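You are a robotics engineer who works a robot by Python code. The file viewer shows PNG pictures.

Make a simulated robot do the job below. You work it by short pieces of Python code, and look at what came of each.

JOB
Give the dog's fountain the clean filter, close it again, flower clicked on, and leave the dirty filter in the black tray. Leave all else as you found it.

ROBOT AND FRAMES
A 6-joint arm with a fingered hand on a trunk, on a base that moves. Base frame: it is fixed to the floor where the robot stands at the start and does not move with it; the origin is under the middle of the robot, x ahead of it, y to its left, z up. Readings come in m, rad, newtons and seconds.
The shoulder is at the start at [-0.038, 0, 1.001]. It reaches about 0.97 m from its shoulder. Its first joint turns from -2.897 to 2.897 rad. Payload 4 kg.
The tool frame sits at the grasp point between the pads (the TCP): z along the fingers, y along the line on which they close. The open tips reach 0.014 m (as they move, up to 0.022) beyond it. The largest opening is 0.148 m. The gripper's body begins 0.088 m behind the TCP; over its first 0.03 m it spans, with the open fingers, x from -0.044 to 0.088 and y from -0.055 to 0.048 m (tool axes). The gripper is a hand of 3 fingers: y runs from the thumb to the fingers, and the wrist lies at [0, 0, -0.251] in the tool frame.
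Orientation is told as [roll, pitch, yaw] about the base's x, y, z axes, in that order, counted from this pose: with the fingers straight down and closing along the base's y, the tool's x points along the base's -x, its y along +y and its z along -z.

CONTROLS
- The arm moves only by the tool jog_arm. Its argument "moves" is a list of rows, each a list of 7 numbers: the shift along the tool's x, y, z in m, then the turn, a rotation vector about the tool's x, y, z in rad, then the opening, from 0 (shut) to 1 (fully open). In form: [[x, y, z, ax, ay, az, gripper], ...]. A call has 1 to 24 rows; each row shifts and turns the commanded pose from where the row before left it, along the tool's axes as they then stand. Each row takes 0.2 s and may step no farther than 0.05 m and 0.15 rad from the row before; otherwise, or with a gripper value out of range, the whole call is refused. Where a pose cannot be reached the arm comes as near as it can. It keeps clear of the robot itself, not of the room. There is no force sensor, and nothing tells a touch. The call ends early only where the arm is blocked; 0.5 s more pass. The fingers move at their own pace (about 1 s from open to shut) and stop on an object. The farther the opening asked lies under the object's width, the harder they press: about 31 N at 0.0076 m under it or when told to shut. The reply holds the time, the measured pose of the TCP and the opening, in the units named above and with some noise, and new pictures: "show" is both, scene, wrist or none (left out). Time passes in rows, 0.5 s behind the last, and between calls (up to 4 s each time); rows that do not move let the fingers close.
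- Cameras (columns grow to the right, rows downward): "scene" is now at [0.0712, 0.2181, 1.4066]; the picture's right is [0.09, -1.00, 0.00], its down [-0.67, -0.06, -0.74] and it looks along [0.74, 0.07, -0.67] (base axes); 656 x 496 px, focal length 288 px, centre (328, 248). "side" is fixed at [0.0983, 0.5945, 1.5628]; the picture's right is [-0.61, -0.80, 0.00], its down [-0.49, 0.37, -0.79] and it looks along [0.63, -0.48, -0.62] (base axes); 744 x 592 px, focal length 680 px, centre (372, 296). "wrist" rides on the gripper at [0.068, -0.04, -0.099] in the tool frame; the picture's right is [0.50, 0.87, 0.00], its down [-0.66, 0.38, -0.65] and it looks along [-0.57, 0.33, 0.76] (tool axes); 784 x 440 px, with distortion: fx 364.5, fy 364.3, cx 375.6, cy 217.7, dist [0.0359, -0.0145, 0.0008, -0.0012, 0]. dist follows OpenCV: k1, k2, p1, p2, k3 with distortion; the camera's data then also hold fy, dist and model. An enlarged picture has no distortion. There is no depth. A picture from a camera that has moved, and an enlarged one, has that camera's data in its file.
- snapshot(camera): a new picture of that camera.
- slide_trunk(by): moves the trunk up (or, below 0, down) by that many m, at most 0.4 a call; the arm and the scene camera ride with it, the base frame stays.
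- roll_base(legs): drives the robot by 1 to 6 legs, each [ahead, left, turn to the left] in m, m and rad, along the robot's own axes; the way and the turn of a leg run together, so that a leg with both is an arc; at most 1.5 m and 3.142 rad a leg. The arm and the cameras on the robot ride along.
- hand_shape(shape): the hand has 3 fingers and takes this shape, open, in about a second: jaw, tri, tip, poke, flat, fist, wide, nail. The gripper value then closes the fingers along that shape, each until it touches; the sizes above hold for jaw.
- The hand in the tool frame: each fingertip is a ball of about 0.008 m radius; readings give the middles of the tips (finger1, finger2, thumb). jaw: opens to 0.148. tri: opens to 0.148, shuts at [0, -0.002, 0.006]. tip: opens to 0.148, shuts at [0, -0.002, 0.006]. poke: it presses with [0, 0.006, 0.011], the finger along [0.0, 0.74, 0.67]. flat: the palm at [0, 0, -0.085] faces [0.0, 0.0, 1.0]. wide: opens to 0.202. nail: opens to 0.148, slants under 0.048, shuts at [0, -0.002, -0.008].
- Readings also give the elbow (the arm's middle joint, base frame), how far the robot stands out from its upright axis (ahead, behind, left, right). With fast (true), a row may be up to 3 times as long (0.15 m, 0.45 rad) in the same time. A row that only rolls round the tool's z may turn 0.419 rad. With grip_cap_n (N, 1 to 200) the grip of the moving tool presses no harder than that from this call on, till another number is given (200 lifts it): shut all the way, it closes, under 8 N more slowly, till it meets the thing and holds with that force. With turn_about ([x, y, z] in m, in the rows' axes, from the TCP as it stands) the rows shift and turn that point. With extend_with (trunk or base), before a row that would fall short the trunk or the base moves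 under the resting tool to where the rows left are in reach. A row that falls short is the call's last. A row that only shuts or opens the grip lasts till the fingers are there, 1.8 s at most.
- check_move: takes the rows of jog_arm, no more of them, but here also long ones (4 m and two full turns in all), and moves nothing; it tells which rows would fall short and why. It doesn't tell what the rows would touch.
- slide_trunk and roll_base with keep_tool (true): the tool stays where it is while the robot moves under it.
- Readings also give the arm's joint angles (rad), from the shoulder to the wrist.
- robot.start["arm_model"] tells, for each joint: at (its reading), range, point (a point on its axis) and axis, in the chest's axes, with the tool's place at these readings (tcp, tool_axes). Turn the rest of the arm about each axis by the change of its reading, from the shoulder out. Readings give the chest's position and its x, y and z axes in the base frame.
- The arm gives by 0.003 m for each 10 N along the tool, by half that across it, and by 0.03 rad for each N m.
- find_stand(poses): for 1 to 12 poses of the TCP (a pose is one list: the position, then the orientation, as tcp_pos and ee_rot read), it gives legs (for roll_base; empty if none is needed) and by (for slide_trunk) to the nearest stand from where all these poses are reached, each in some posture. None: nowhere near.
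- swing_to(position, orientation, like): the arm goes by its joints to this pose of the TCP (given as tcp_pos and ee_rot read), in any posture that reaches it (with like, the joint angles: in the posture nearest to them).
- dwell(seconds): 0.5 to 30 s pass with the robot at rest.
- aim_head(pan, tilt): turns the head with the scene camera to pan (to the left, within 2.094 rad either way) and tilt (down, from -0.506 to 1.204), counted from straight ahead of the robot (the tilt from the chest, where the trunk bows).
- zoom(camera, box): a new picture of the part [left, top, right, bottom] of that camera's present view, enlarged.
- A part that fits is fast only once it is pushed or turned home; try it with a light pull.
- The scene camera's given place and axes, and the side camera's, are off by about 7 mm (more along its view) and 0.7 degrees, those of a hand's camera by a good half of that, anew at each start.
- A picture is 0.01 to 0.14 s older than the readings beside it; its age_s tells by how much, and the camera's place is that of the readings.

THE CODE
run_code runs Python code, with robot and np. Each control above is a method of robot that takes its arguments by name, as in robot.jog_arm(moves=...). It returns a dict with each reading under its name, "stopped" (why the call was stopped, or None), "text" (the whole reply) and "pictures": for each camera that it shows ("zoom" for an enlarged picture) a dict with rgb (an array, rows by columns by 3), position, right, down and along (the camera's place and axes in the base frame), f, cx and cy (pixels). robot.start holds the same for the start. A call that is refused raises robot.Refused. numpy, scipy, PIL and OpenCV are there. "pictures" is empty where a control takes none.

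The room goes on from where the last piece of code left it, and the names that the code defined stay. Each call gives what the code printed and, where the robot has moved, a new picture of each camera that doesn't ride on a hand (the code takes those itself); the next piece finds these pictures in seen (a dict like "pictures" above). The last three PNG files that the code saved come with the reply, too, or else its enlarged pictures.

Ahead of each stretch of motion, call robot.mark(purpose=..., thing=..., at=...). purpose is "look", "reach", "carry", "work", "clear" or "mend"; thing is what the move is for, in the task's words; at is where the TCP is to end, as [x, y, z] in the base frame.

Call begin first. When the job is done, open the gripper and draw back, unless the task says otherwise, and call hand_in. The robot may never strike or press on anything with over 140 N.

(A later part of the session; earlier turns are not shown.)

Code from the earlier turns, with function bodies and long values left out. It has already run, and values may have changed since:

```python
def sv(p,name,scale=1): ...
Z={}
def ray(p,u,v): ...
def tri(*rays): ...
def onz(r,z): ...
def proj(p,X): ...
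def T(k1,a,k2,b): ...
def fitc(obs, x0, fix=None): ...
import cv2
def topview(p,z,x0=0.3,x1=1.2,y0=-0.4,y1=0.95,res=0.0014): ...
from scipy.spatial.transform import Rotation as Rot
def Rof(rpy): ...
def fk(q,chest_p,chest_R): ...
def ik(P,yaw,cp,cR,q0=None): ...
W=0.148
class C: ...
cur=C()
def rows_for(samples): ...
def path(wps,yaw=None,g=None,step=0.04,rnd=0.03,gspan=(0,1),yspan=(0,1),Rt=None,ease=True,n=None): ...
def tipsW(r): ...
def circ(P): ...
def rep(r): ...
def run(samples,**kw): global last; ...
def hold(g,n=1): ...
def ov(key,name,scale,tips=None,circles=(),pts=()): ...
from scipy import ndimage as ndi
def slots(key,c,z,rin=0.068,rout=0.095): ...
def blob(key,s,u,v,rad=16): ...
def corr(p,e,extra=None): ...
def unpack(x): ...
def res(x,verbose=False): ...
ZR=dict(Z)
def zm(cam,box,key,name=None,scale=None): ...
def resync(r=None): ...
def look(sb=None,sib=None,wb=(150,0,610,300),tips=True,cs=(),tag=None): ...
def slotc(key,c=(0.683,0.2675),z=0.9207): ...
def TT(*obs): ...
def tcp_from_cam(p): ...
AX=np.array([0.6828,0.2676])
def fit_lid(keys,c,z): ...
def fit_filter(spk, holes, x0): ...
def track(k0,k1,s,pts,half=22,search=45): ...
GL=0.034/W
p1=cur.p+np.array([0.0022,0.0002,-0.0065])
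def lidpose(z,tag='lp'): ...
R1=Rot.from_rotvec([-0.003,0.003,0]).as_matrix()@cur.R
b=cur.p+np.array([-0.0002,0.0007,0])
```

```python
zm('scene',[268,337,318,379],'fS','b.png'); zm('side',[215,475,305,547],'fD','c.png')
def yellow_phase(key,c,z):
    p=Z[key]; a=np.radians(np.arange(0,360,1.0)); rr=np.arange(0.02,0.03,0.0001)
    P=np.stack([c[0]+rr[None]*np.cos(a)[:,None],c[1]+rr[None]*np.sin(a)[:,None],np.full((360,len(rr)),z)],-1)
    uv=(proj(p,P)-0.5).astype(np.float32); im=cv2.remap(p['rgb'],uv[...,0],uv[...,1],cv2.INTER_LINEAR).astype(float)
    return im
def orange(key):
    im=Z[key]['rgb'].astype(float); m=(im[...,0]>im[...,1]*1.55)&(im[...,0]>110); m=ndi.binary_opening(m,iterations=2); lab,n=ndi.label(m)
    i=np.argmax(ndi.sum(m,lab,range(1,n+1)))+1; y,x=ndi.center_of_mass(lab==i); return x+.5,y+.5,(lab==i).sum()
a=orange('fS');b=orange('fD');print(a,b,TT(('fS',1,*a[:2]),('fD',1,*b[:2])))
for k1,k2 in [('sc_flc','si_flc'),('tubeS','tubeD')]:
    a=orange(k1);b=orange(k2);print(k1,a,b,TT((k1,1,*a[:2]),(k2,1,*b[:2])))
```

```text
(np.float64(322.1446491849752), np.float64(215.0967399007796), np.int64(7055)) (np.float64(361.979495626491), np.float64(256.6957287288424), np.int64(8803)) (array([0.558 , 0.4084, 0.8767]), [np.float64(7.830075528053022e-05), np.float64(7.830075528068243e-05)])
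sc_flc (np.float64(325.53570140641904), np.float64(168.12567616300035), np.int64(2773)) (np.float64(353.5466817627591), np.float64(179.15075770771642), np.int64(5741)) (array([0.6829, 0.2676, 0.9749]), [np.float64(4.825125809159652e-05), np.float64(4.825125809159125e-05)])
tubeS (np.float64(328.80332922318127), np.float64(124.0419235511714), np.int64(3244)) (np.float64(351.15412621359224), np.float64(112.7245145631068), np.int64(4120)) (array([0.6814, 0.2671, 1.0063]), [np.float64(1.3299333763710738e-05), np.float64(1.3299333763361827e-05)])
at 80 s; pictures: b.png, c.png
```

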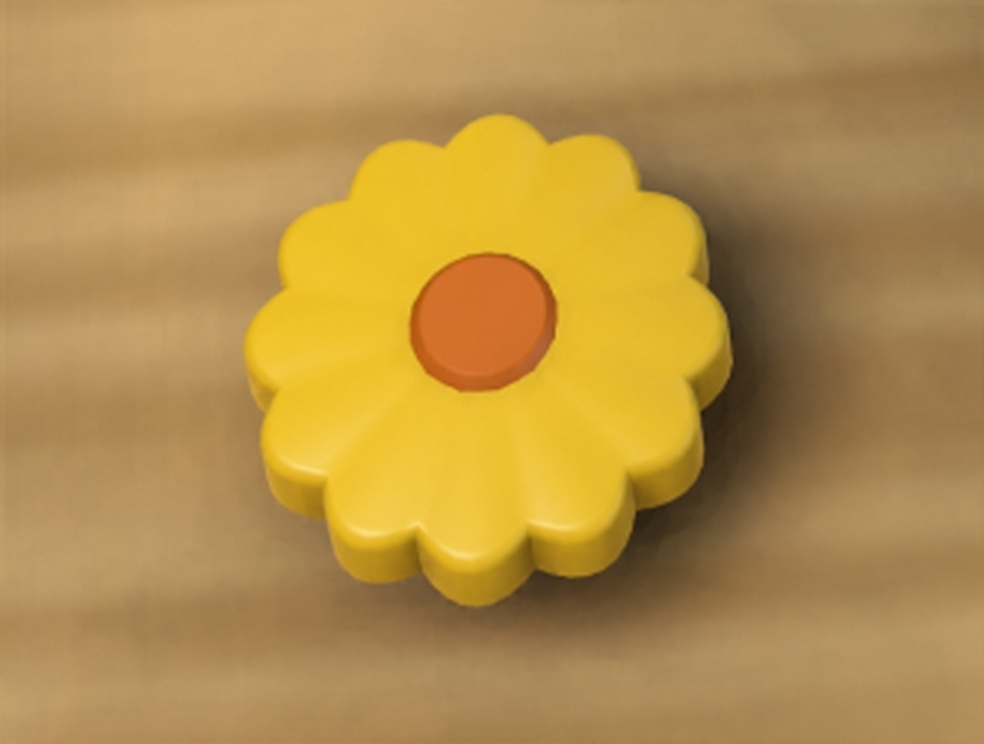

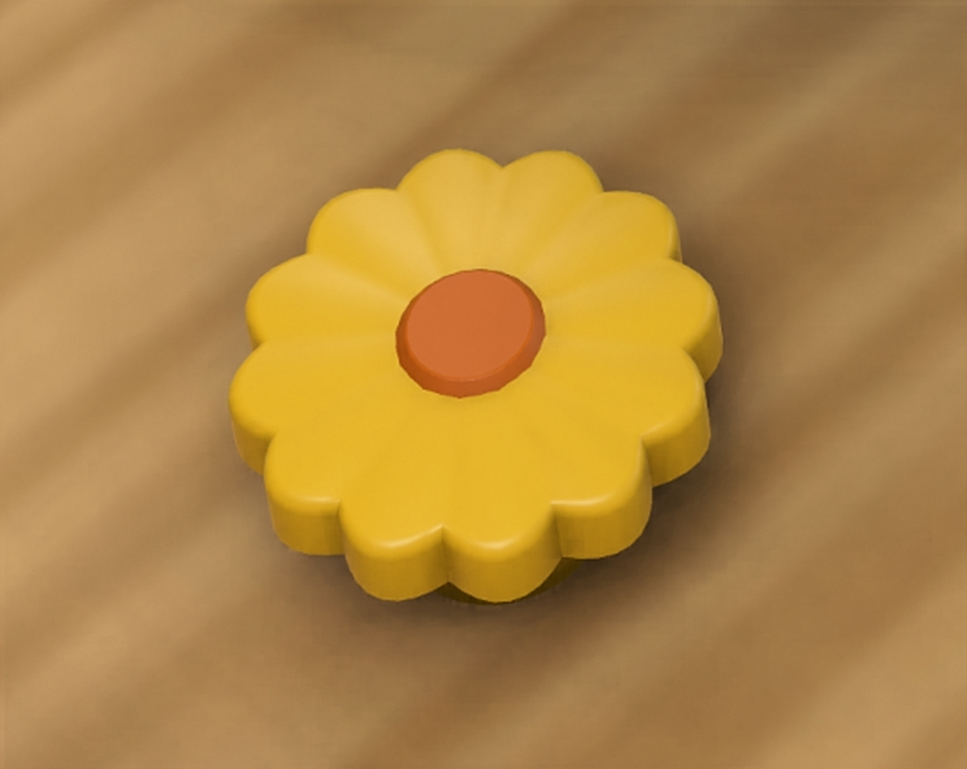

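```python
r=run([(cur.p+np.array([0,0,-0.0015]),cur.R.copy(),GL)])
robot.mark(purpose='clear',thing='fountain lid',at=[AX[0],AX[1],0.975])
b=cur.p.copy(); Rv=Rof([0,0,1.0])
s=[(b+[0,0,0.0005],cur.R.copy(),0.046/W),(b+[-0.0005,0,0.0015],cur.R.copy(),0.058/W),(b+[-0.001,0,0.006],cur.R.copy(),0.064/W),(b+[-0.001,0,0.022],Rv,0.068/W),(b+[-0.001,0,0.042],Rv,0.07/W)]
r=run(s)
FP=np.array([0.558,0.4084])
robot.mark(purpose='reach',thing='flower',at=[FP[0],FP[1],0.8765])
s=path([[0.665,0.288,0.99],[FP[0],FP[1],0.975],[FP[0],FP[1],0.889]],yaw=1.4,step=0.036,rnd=[0.015,0.04],yspan=(0.05,0.7))
s+=[(np.array([FP[0],FP[1],z]),s[-1][1],s[-1][2]) for z in (0.880,0.8765)]
print(len(s)); r=run(s)
look([250,325,335,395],[195,455,325,560],tag='fl_pre2',cs=[(FP[0],FP[1],0.8744,0.0264)])
print(tcp_from_cam(ZR['fl_pre2W']))
```

```text
t 80.6 stopped None | cmd [0.6843 0.2679 0.9355] tcp [0.6835, 0.2669, 0.9362] rot [-0.002, -0.001, 0.997] w 0.0425
  tips [[0.0224, 0.012, 0.0035], [-0.0201, 0.0119, 0.0024], [-0.0004, -0.0262, 0.0038]] circle tool (array([ 0.0012, -0.0012,  0.0032]), np.float64(0.025010556952827414)) world [0.6839 0.2652 0.933 ] chest [0.1527, 0.0967, 1.0073]
t 82.0 stopped None | cmd [0.6833 0.2679 0.9775] tcp [0.6823, 0.2697, 0.9774] rot [-0.002, -0.003, 0.998] w 0.0699
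  tips [[0.0362, 0.0206, 0.0059], [-0.037, 0.0205, 0.0053], [-0.0002, -0.0425, 0.0065]] circle tool (array([-0.0004, -0.0004,  0.0059]), np.float64(0.042148139509722286)) world [0.6828 0.2698 0.9715] chest [0.1529, 0.0967, 1.0073]
11
t 84.5 stopped None | cmd [0.558  0.4084 0.8765] tcp [0.5576, 0.4088, 0.8757] rot [0.001, -0.003, 1.399] w 0.0699
  tips [[0.0375, 0.021, 0.0062], [-0.037, 0.0205, 0.0053], [-0.0002, -0.0425, 0.0065]] circle tool (array([0.0004, 0.0001, 0.006 ]), np.float64(0.04259584792296703)) world [0.5574 0.4085 0.8697] chest [0.1529, 0.0967, 1.0073]
(array([0.5574, 0.4081, 0.8772]), array([ 0.0012, -0.0014,  1.3993]))
at 85 s; pictures: scene, side, a.png, b.png, c.png
```

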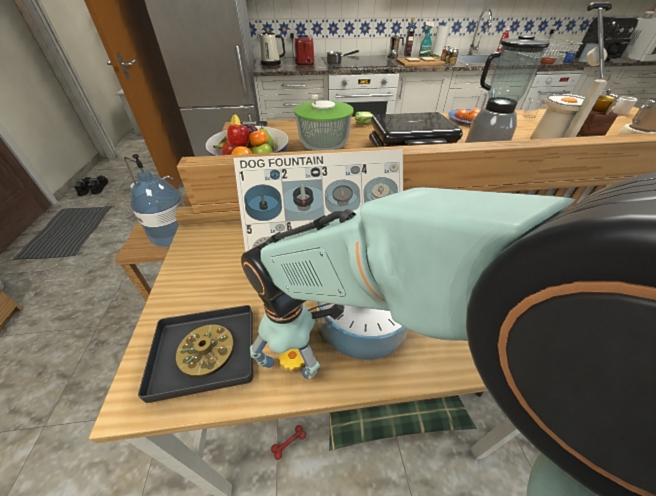

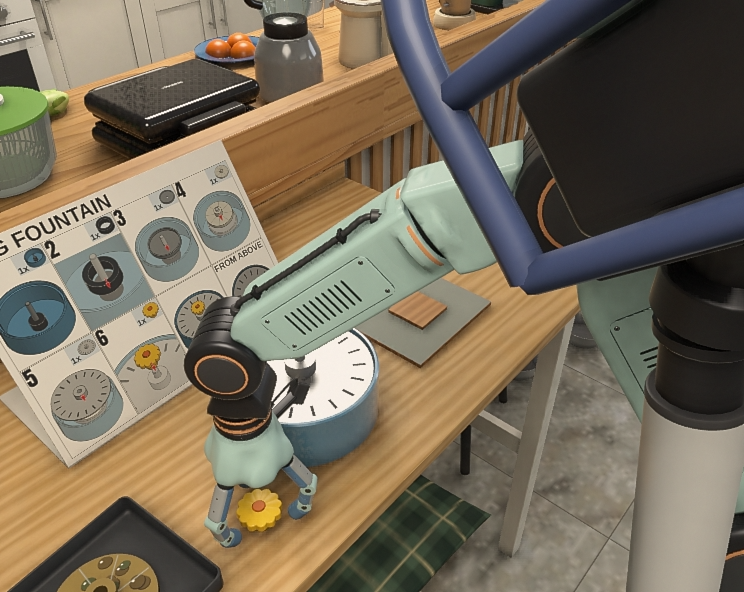

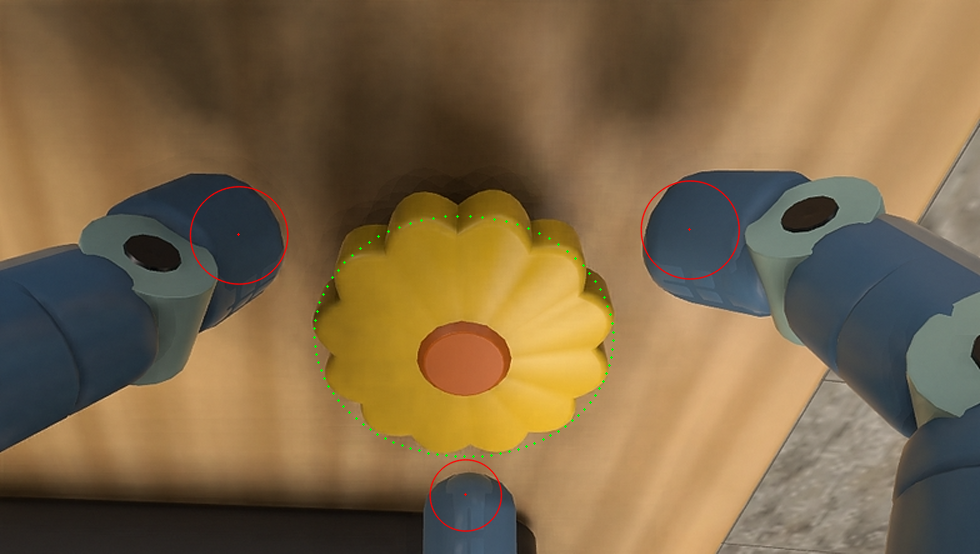

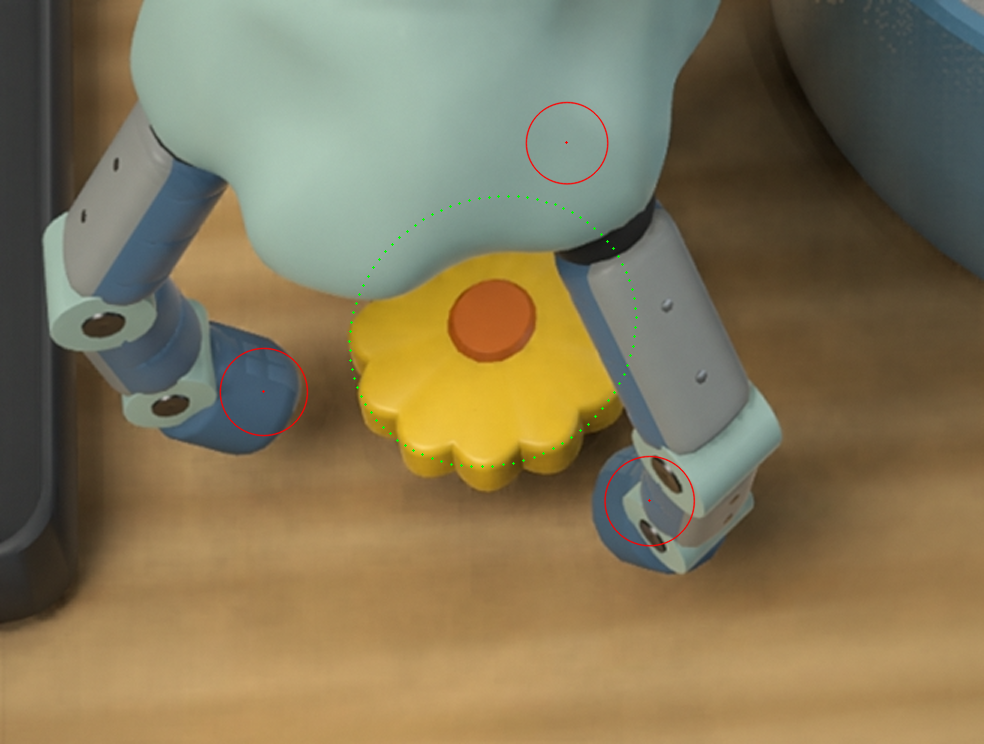

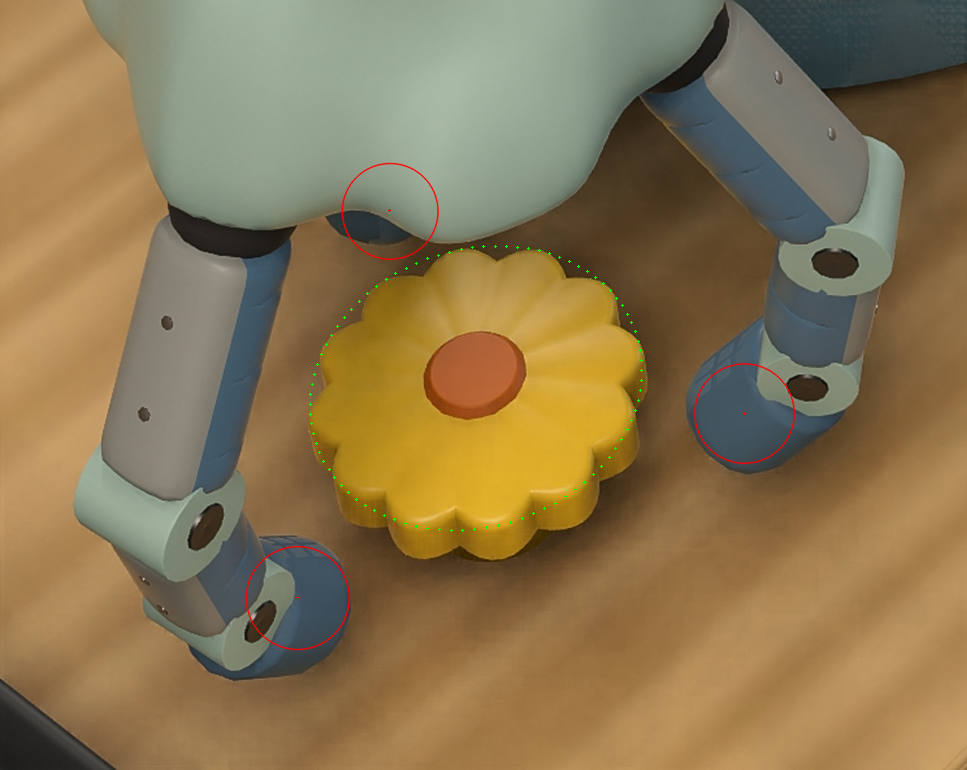

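```python
GF=0.041/W
robot.mark(purpose='carry',thing='flower',at=[AX[0],AX[1],0.992])
p1=cur.p.copy()
s=[(p1,cur.R.copy(),0.057/W),(p1,cur.R.copy(),GF)]+[(p1+np.array([0,0,dz]),cur.R.copy(),GF) for dz in (0.0,0.003,0.010,0.022)]
r=run(s)
c,rad=circ(r['fingertips'])
if r['gripper_width']>0.043 and np.hypot(c[0],c[1])<0.0035:
    s=path([[FP[0],FP[1],1.005],[AX[0]-0.008,AX[1]+0.008,1.008],[AX[0],AX[1],1.001]],yaw=1.0,step=0.03,rnd=[0.045,0.008],yspan=(0.3,0.85))
    print(len(s)); r=run(s)
    look([340,255,400,310],[255,305,345,388],tag='fl_h1',tips=False)
else:
    look([250,325,335,395],[195,455,325,560],tag='fl_g2')
```

```text
t 86.9 stopped None | cmd [0.558  0.4084 0.8985] tcp [0.5593, 0.4102, 0.8986] rot [-0.001, -0.003, 1.399] w 0.0497
  tips [[0.026, 0.0153, 0.0051], [-0.0256, 0.0152, 0.0046], [0.0006, -0.0293, 0.0051]] circle tool (array([0.0002, 0.0004, 0.0049]), np.float64(0.02974651450357197)) world [0.5588 0.4101 0.8937] chest [0.1528, 0.0966, 1.0073]
11
t 89.6 stopped None | cmd [0.6828 0.2676 1.001 ] tcp [0.6822, 0.2673, 1.001] rot [0.003, 0.001, 1.003] w 0.0497
  tips [[0.026, 0.0153, 0.0051], [-0.0256, 0.0152, 0.0046], [-0.0006, -0.0308, 0.005]] circle tool (array([ 0.0002, -0.0006,  0.0049]), np.float64(0.030256311461973027)) world [0.6825 0.2668 0.9961] chest [0.1528, 0.0967, 1.0073]
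at 90 s; pictures: scene, side, a.png, b.png, c.png
```

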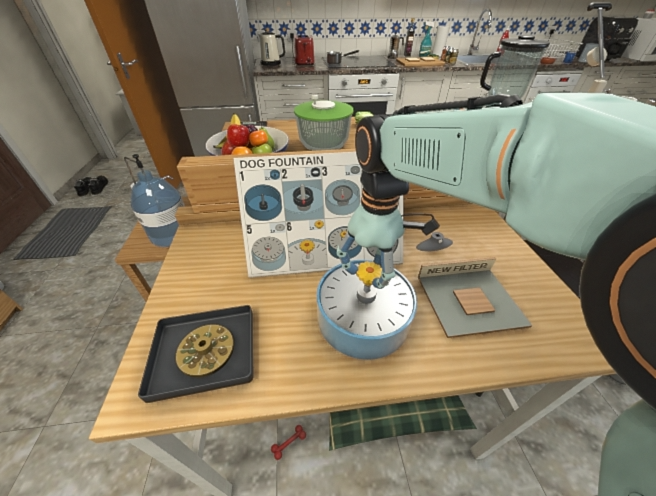

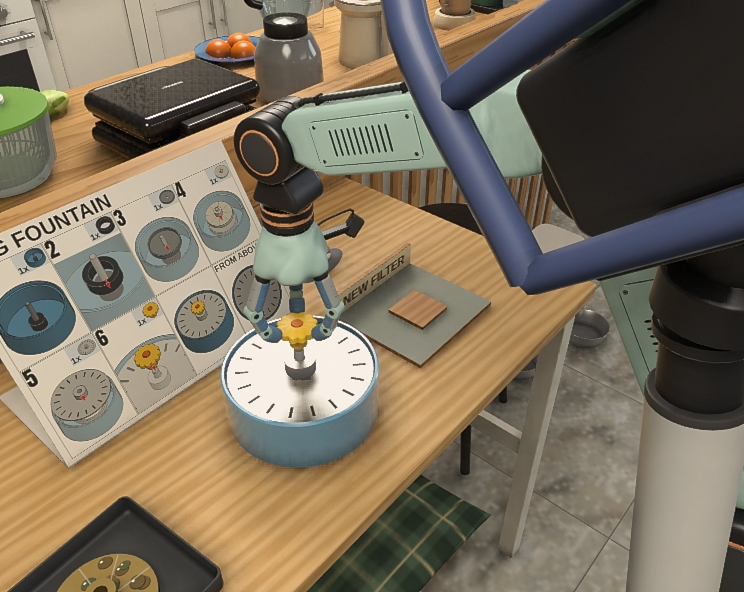

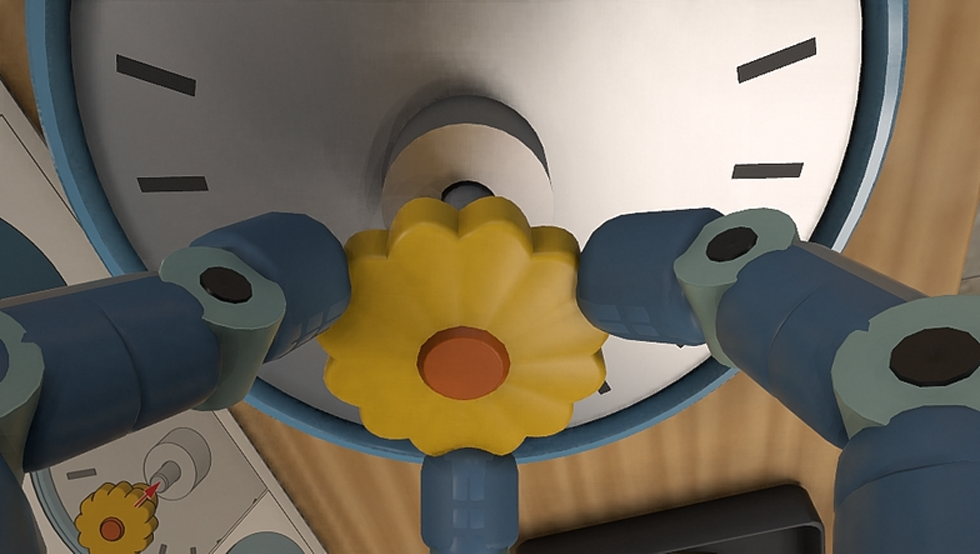

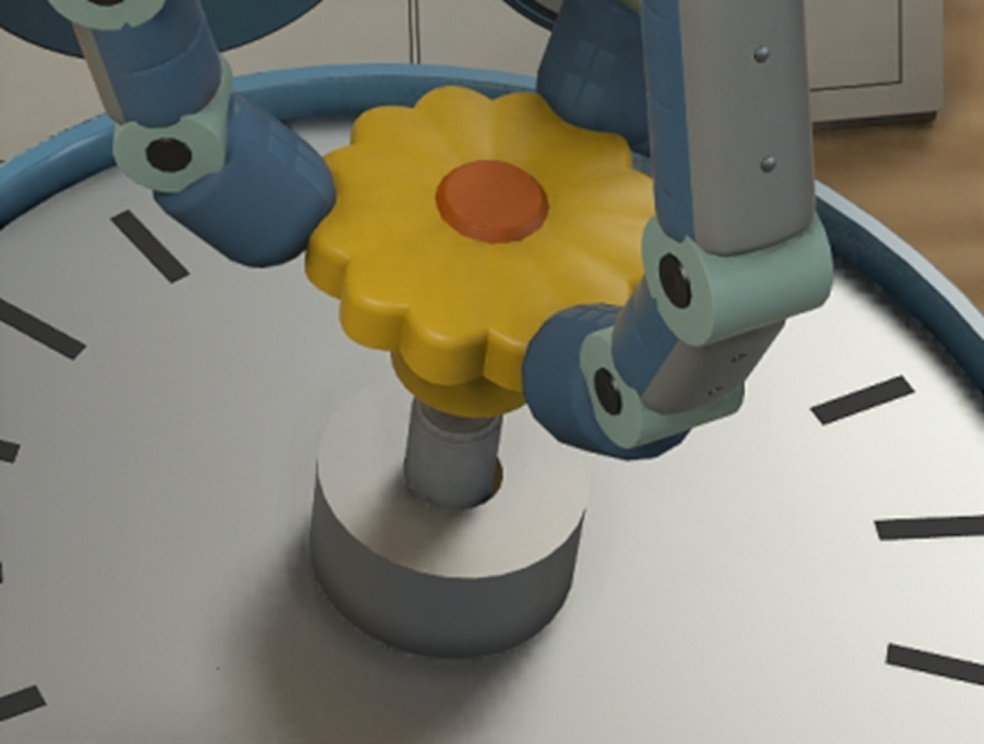

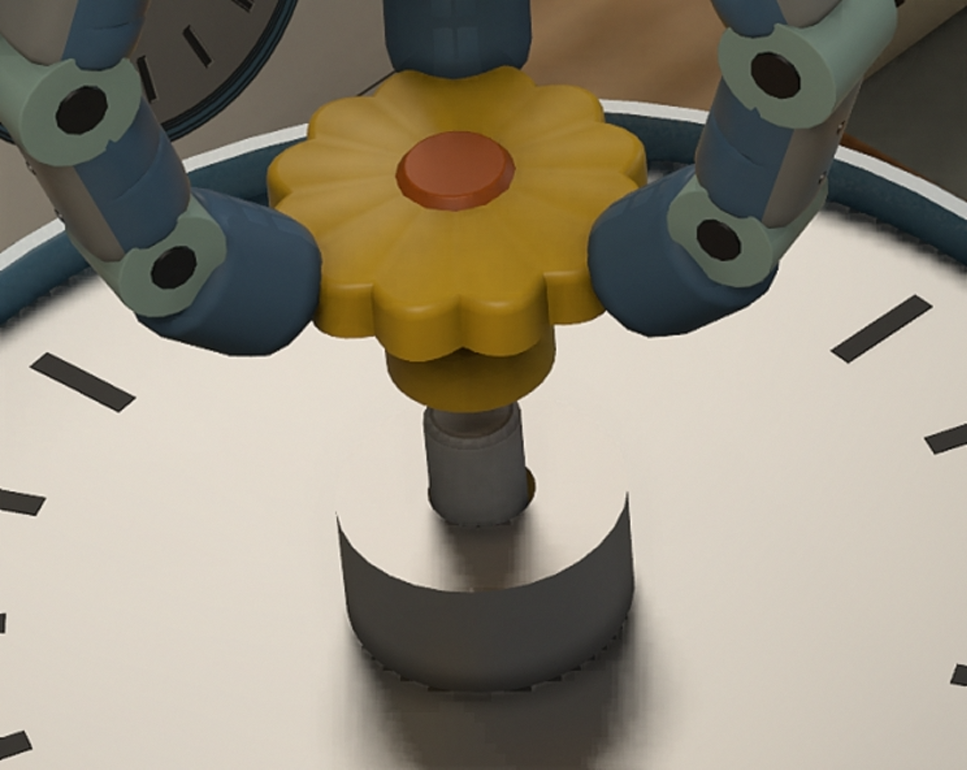

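```python
def flowerpos(tag):
    a=orange(tag+'S');b=orange(tag+'D'); x=TT((tag+'S',1,*a[:2]),(tag+'D',1,*b[:2])); print('flower centre',x); return x[0]
flowerpos('fl_h1')
print('stem bot',fitc([('fl_h1D',1.3,[(387,365),(555,352),(470,412),(420,402),(530,391)]),('fl_h1S',1.5,[(391,355),(478,417),(428,402),(520,409)])],[.682,.267,.968,.0119],fix=[3]))
x=lidpose(0.921,'lq')
```

```text
flower centre (array([0.6828, 0.2669, 1.0011]), [np.float64(0.0002432626685749237), np.float64(0.00024326266857486596)])
stem bot (array([0.6841, 0.2664, 0.9659, 0.0119]), np.float64(0.28))
(array([ 0.683 ,  0.267 ,  0.9208,  0.0002,  0.0001, -0.0253]), 28, np.float64(0.06169487709260579))
at 90 s; pictures: b.png, c.png
```

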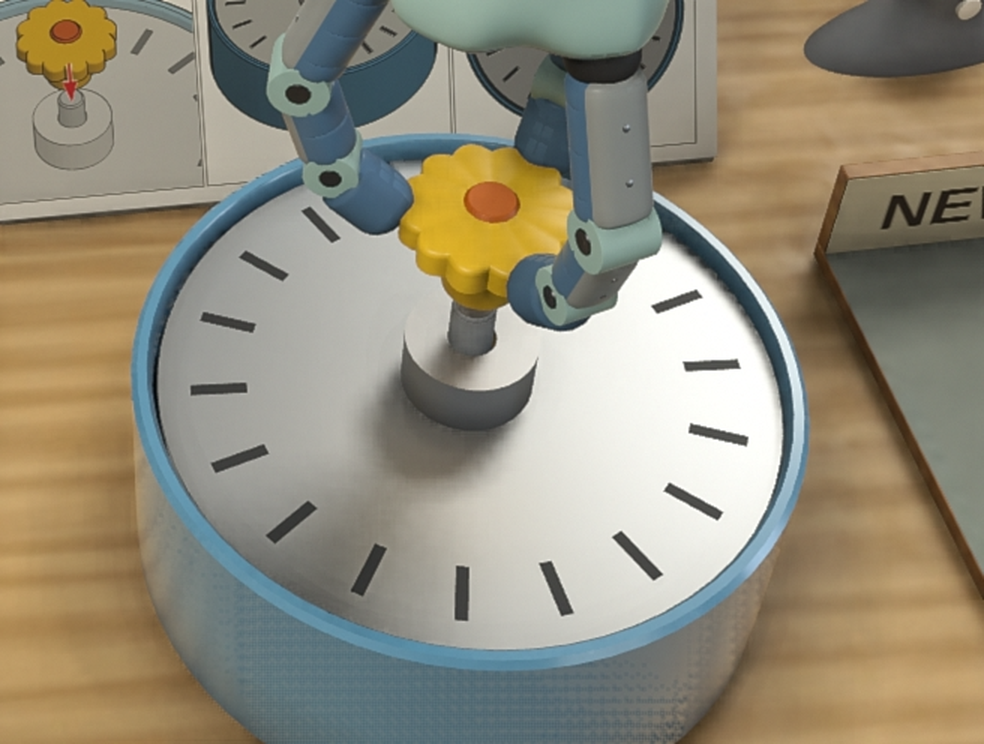

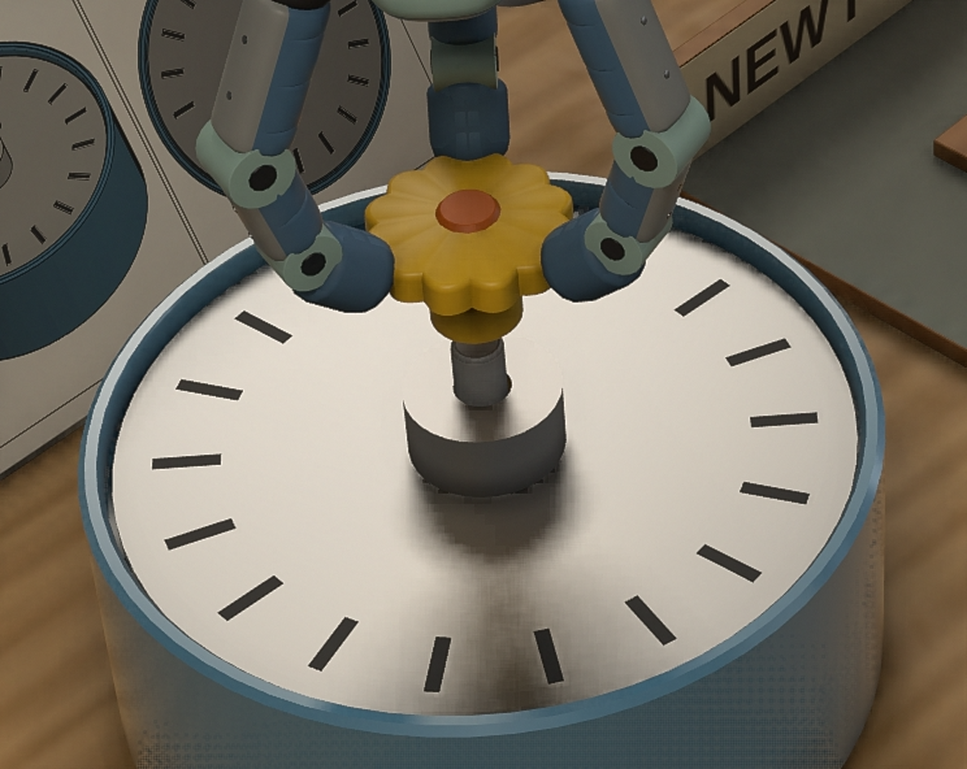

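```python
robot.mark(purpose='work',thing='flower',at=[AX[0],AX[1],0.973])
b=cur.p+np.array([0.0,0.0008,0])
r=run([(b+np.array([0,0,-dz]),cur.R.copy(),GF) for dz in (0.003,0.007,0.010,0.013,0.016)])
look([340,260,400,315],[255,312,345,395],tag='fl_h2',tips=False); flowerpos('fl_h2'); print(orange('fl_h1W'),orange('fl_h2W'))
```

```text
t 90.8 stopped None | cmd [0.6828 0.2684 0.985 ] tcp [0.6831, 0.2678, 0.9857] rot [0.003, 0.001, 1.003] w 0.0498
  tips [[0.026, 0.0153, 0.0051], [-0.0265, 0.015, 0.0037], [-0.0006, -0.0308, 0.005]] circle tool (array([-0.0002, -0.0003,  0.0046]), np.float64(0.030474352144934623)) world [0.6834 0.2678 0.9811] chest [0.1529, 0.0967, 1.0073]
flower centre (array([0.6825, 0.268 , 0.9856]), [np.float64(0.00012038333813556774), np.float64(0.00012038333813550984)])
(np.float64(373.6125), np.float64(292.92736486486484), np.int64(2960)) (np.float64(373.2902847571189), np.float64(291.98877721943046), np.int64(2985))
at 91 s; pictures: scene, side, a.png, b.png, c.png
```

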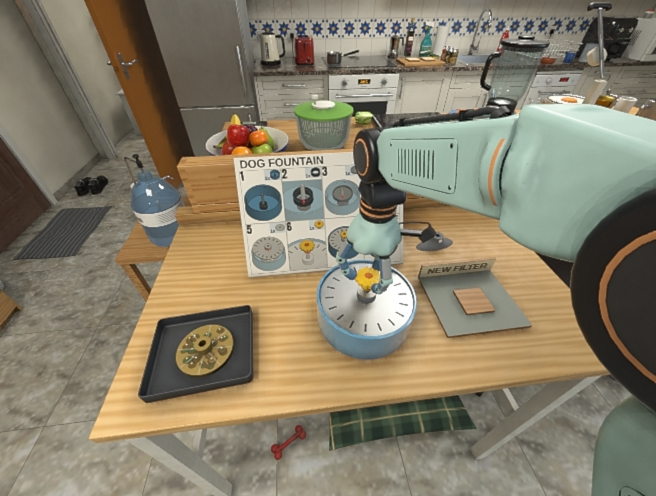

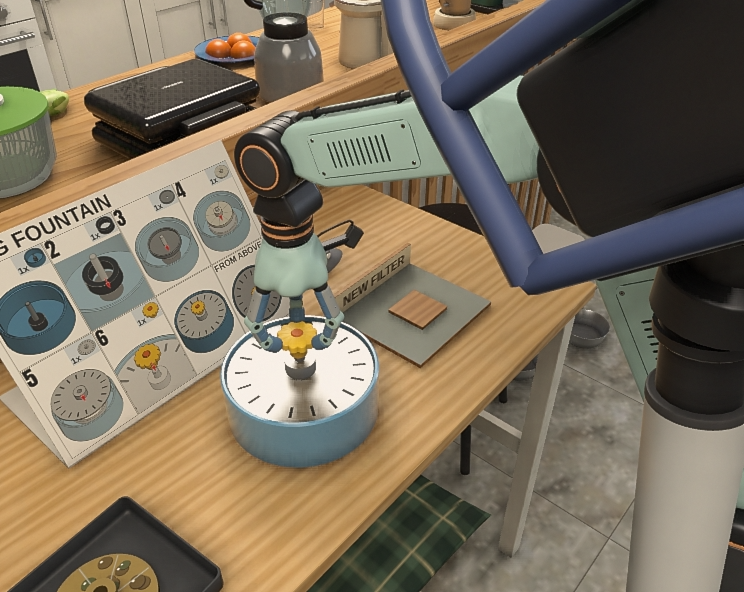

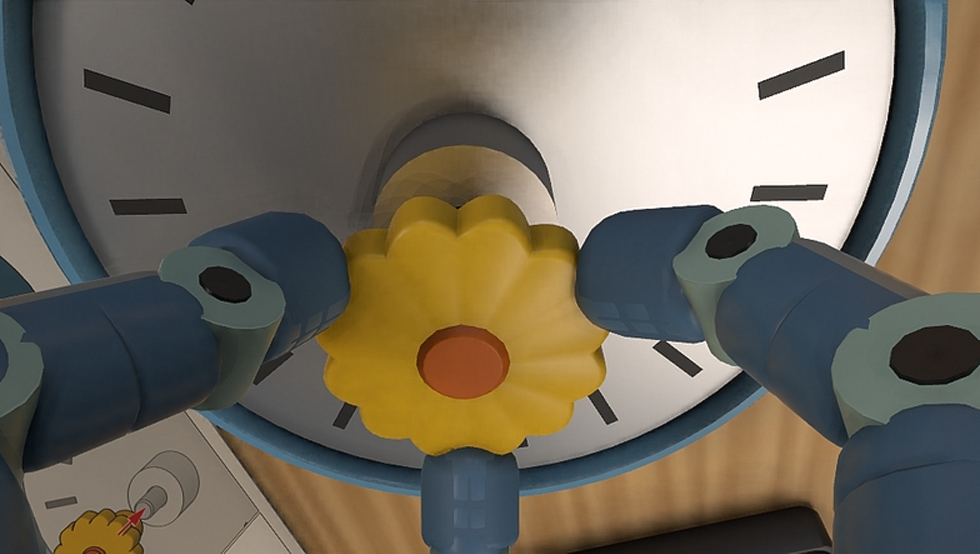

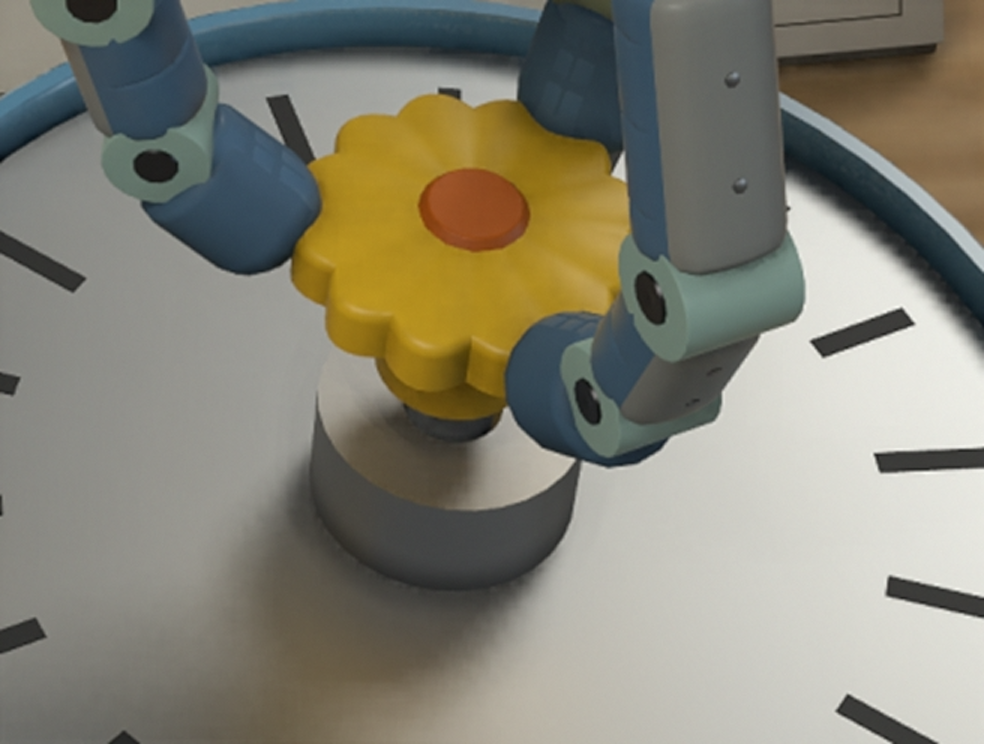

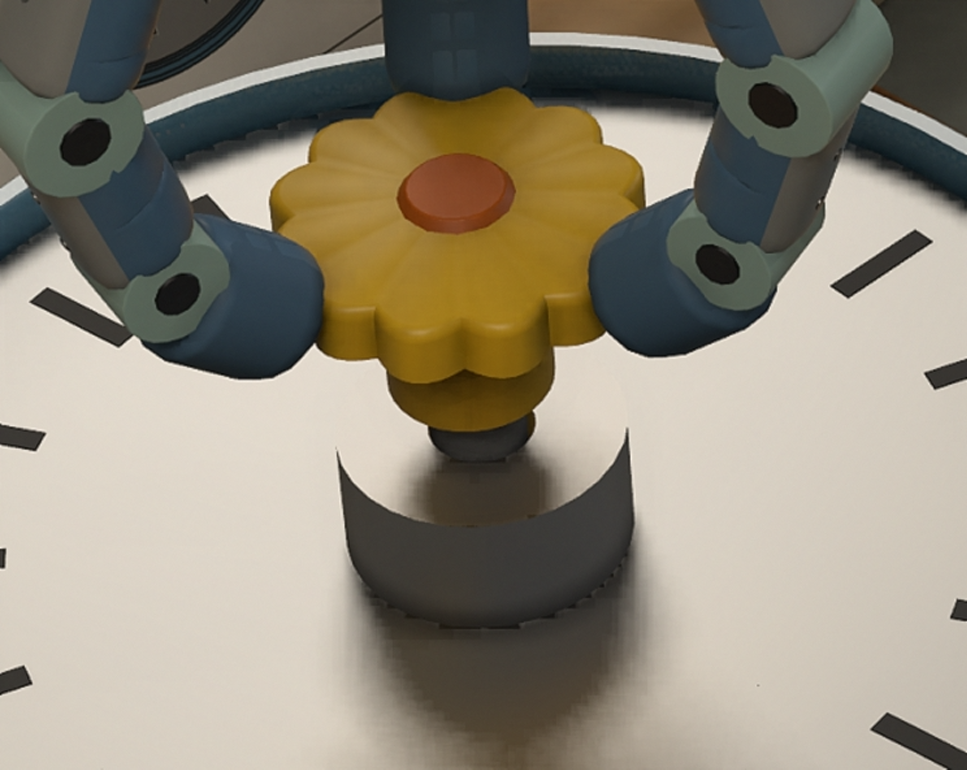

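```python
b=cur.p.copy()
r=run([(np.array([b[0],b[1]-0.0002,z]),cur.R.copy(),GF) for z in (0.981,0.9775,0.9745,0.972,0.970)])
look([340,260,400,315],[255,312,345,395],tag='fl_h3',tips=False); flowerpos('fl_h3'); print(orange('fl_h3W'),tcp_from_cam(ZR['fl_h3W']))
```

```text
t 92.0 stopped None | cmd [0.6828 0.2682 0.97  ] tcp [0.682, 0.2683, 0.9738] rot [-0.003, -0.005, 1.002] w 0.05
  tips [[0.0257, 0.0154, 0.0036], [-0.026, 0.014, 0.0045], [-0.0006, -0.0308, 0.005]] circle tool (array([ 0.0003, -0.0007,  0.0044]), np.float64(0.030104631189797875)) world [0.6825 0.2677 0.9694] chest [0.1523, 0.0965, 1.0074]
flower centre (array([0.6826, 0.2677, 0.9751]), [np.float64(6.262814681407893e-05), np.float64(6.262814681414157e-05)])
(np.float64(370.7403708987161), np.float64(295.25356633380886), np.int64(2804)) (array([0.6816, 0.2666, 0.9747]), array([-0.0027, -0.0017,  1.0025]))
at 92 s; pictures: scene, side, a.png, b.png, c.png
```

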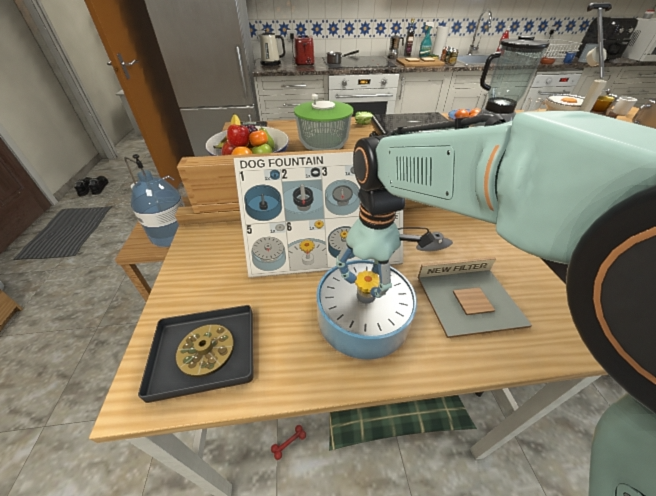

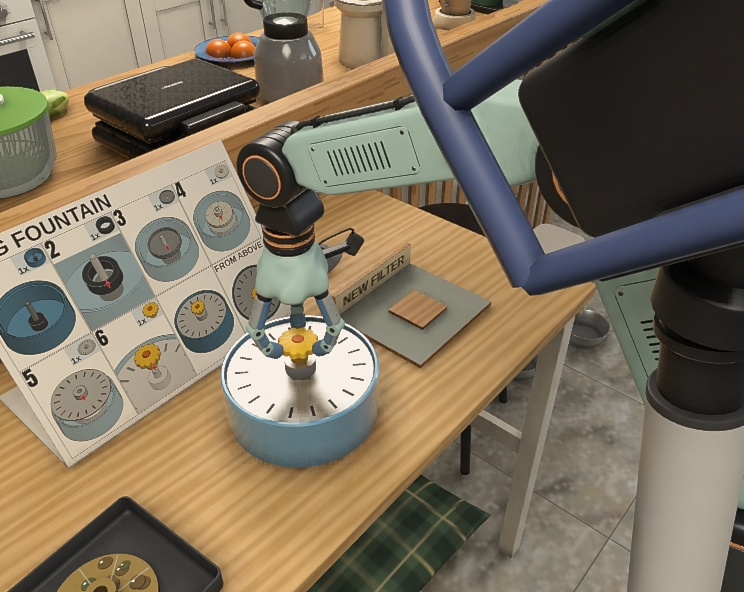

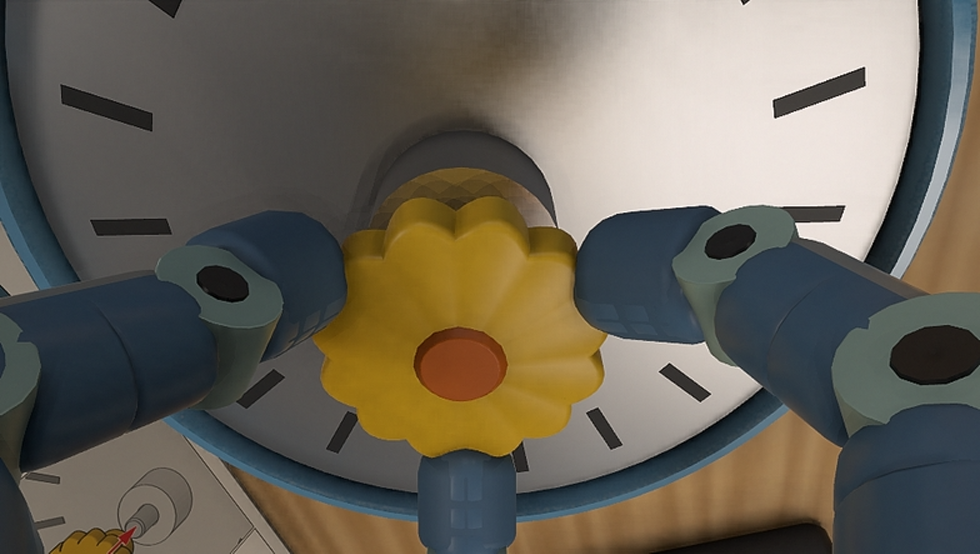

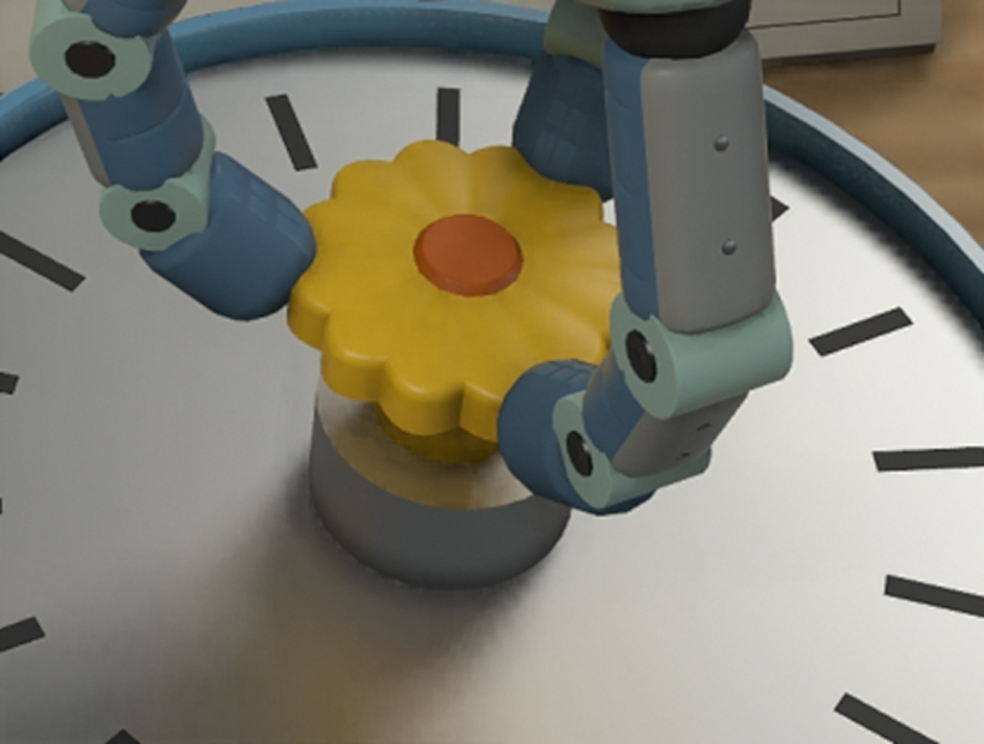

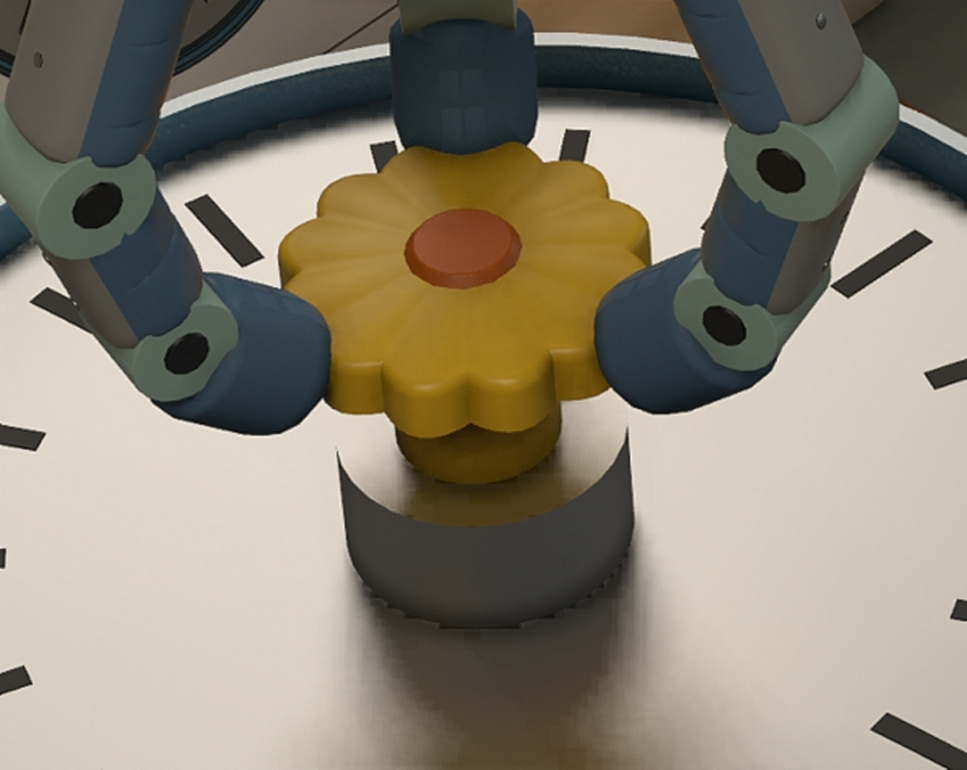

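```python
def zax(key):
    u,v,_=orange(key); o,d=ray(Z[key],u,v); t=((AX-o[:2])@d[:2])/(d[:2]@d[:2]); return o+t*d
for k in ['si_flc','fl_gripD','fl_h3D','si2b','sc2b','fl_gripS','fl_h3S']: print(k,zax(k))
```

```text
si_flc [0.6828 0.2676 0.9748]
fl_gripD [0.6828 0.2676 0.9749]
fl_h3D [0.6828 0.2676 0.975 ]
si2b [0.6828 0.2675 0.9748]
sc2b [0.6828 0.2675 0.9749]
fl_gripS [0.6828 0.2677 0.9748]
fl_h3S [0.6828 0.2676 0.9748]
at 92 s; pictures: none, as the robot has not moved
```

```python
robot.mark(purpose='work',thing='flower',at=[AX[0],AX[1],0.979])
b=cur.p.copy()
r=run([(np.array([b[0],b[1],0.9725]),cur.R.copy(),GF)]*2,grip_cap_n=1.5)
r=run([(np.array([b[0],b[1],z]),cur.R.copy(),GF) for z in (0.9745,0.976,0.9775,0.979)])
look([340,260,400,315],[255,312,345,395],tag='fl_h4',tips=False); flowerpos('fl_h4'); print(zax('fl_h4D'),zax('fl_h4S'),orange('fl_h4W'),tcp_from_cam(ZR['fl_h4W']))
```

```text
t 92.9 stopped None | cmd [0.6828 0.2682 0.9725] tcp [0.6816, 0.268, 0.9744] rot [-0.001, -0.002, 1.002] w 0.051
  tips [[0.0263, 0.015, 0.0049], [-0.0276, 0.0152, 0.0049], [-0.0001, -0.0328, 0.0052]] circle tool (array([-0.0007, -0.0013,  0.005 ]), np.float64(0.031533610068603564)) world [0.6831 0.2679 0.9694] chest [0.1523, 0.0966, 1.0073]
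t 94.2 stopped None | cmd [0.6828 0.2682 0.979 ] tcp [0.6824, 0.2673, 0.9788] rot [-0.001, -0.002, 1.002] w 0.0506
  tips [[0.0279, 0.0157, 0.0053], [-0.0276, 0.0158, 0.005], [0.0002, -0.0333, 0.0059]] circle tool (array([ 0.0001, -0.0009,  0.0054]), np.float64(0.0323748389696071)) world [0.6831 0.2667 0.9734] chest [0.1528, 0.0966, 1.0073]
flower centre (array([0.6829, 0.2676, 0.9749]), [np.float64(5.32479519565065e-05), np.float64(5.324795195677066e-05)])
[0.6829 0.2677 0.975 ] [0.6828 0.2676 0.9749] (np.float64(376.29663394109394), np.float64(279.7906732117812), np.int64(2852)) (array([0.6818, 0.2686, 0.9785]), array([-0.0001, -0.0006,  1.0029]))
at 94 s; pictures: scene, side, a.png, b.png, c.png
```

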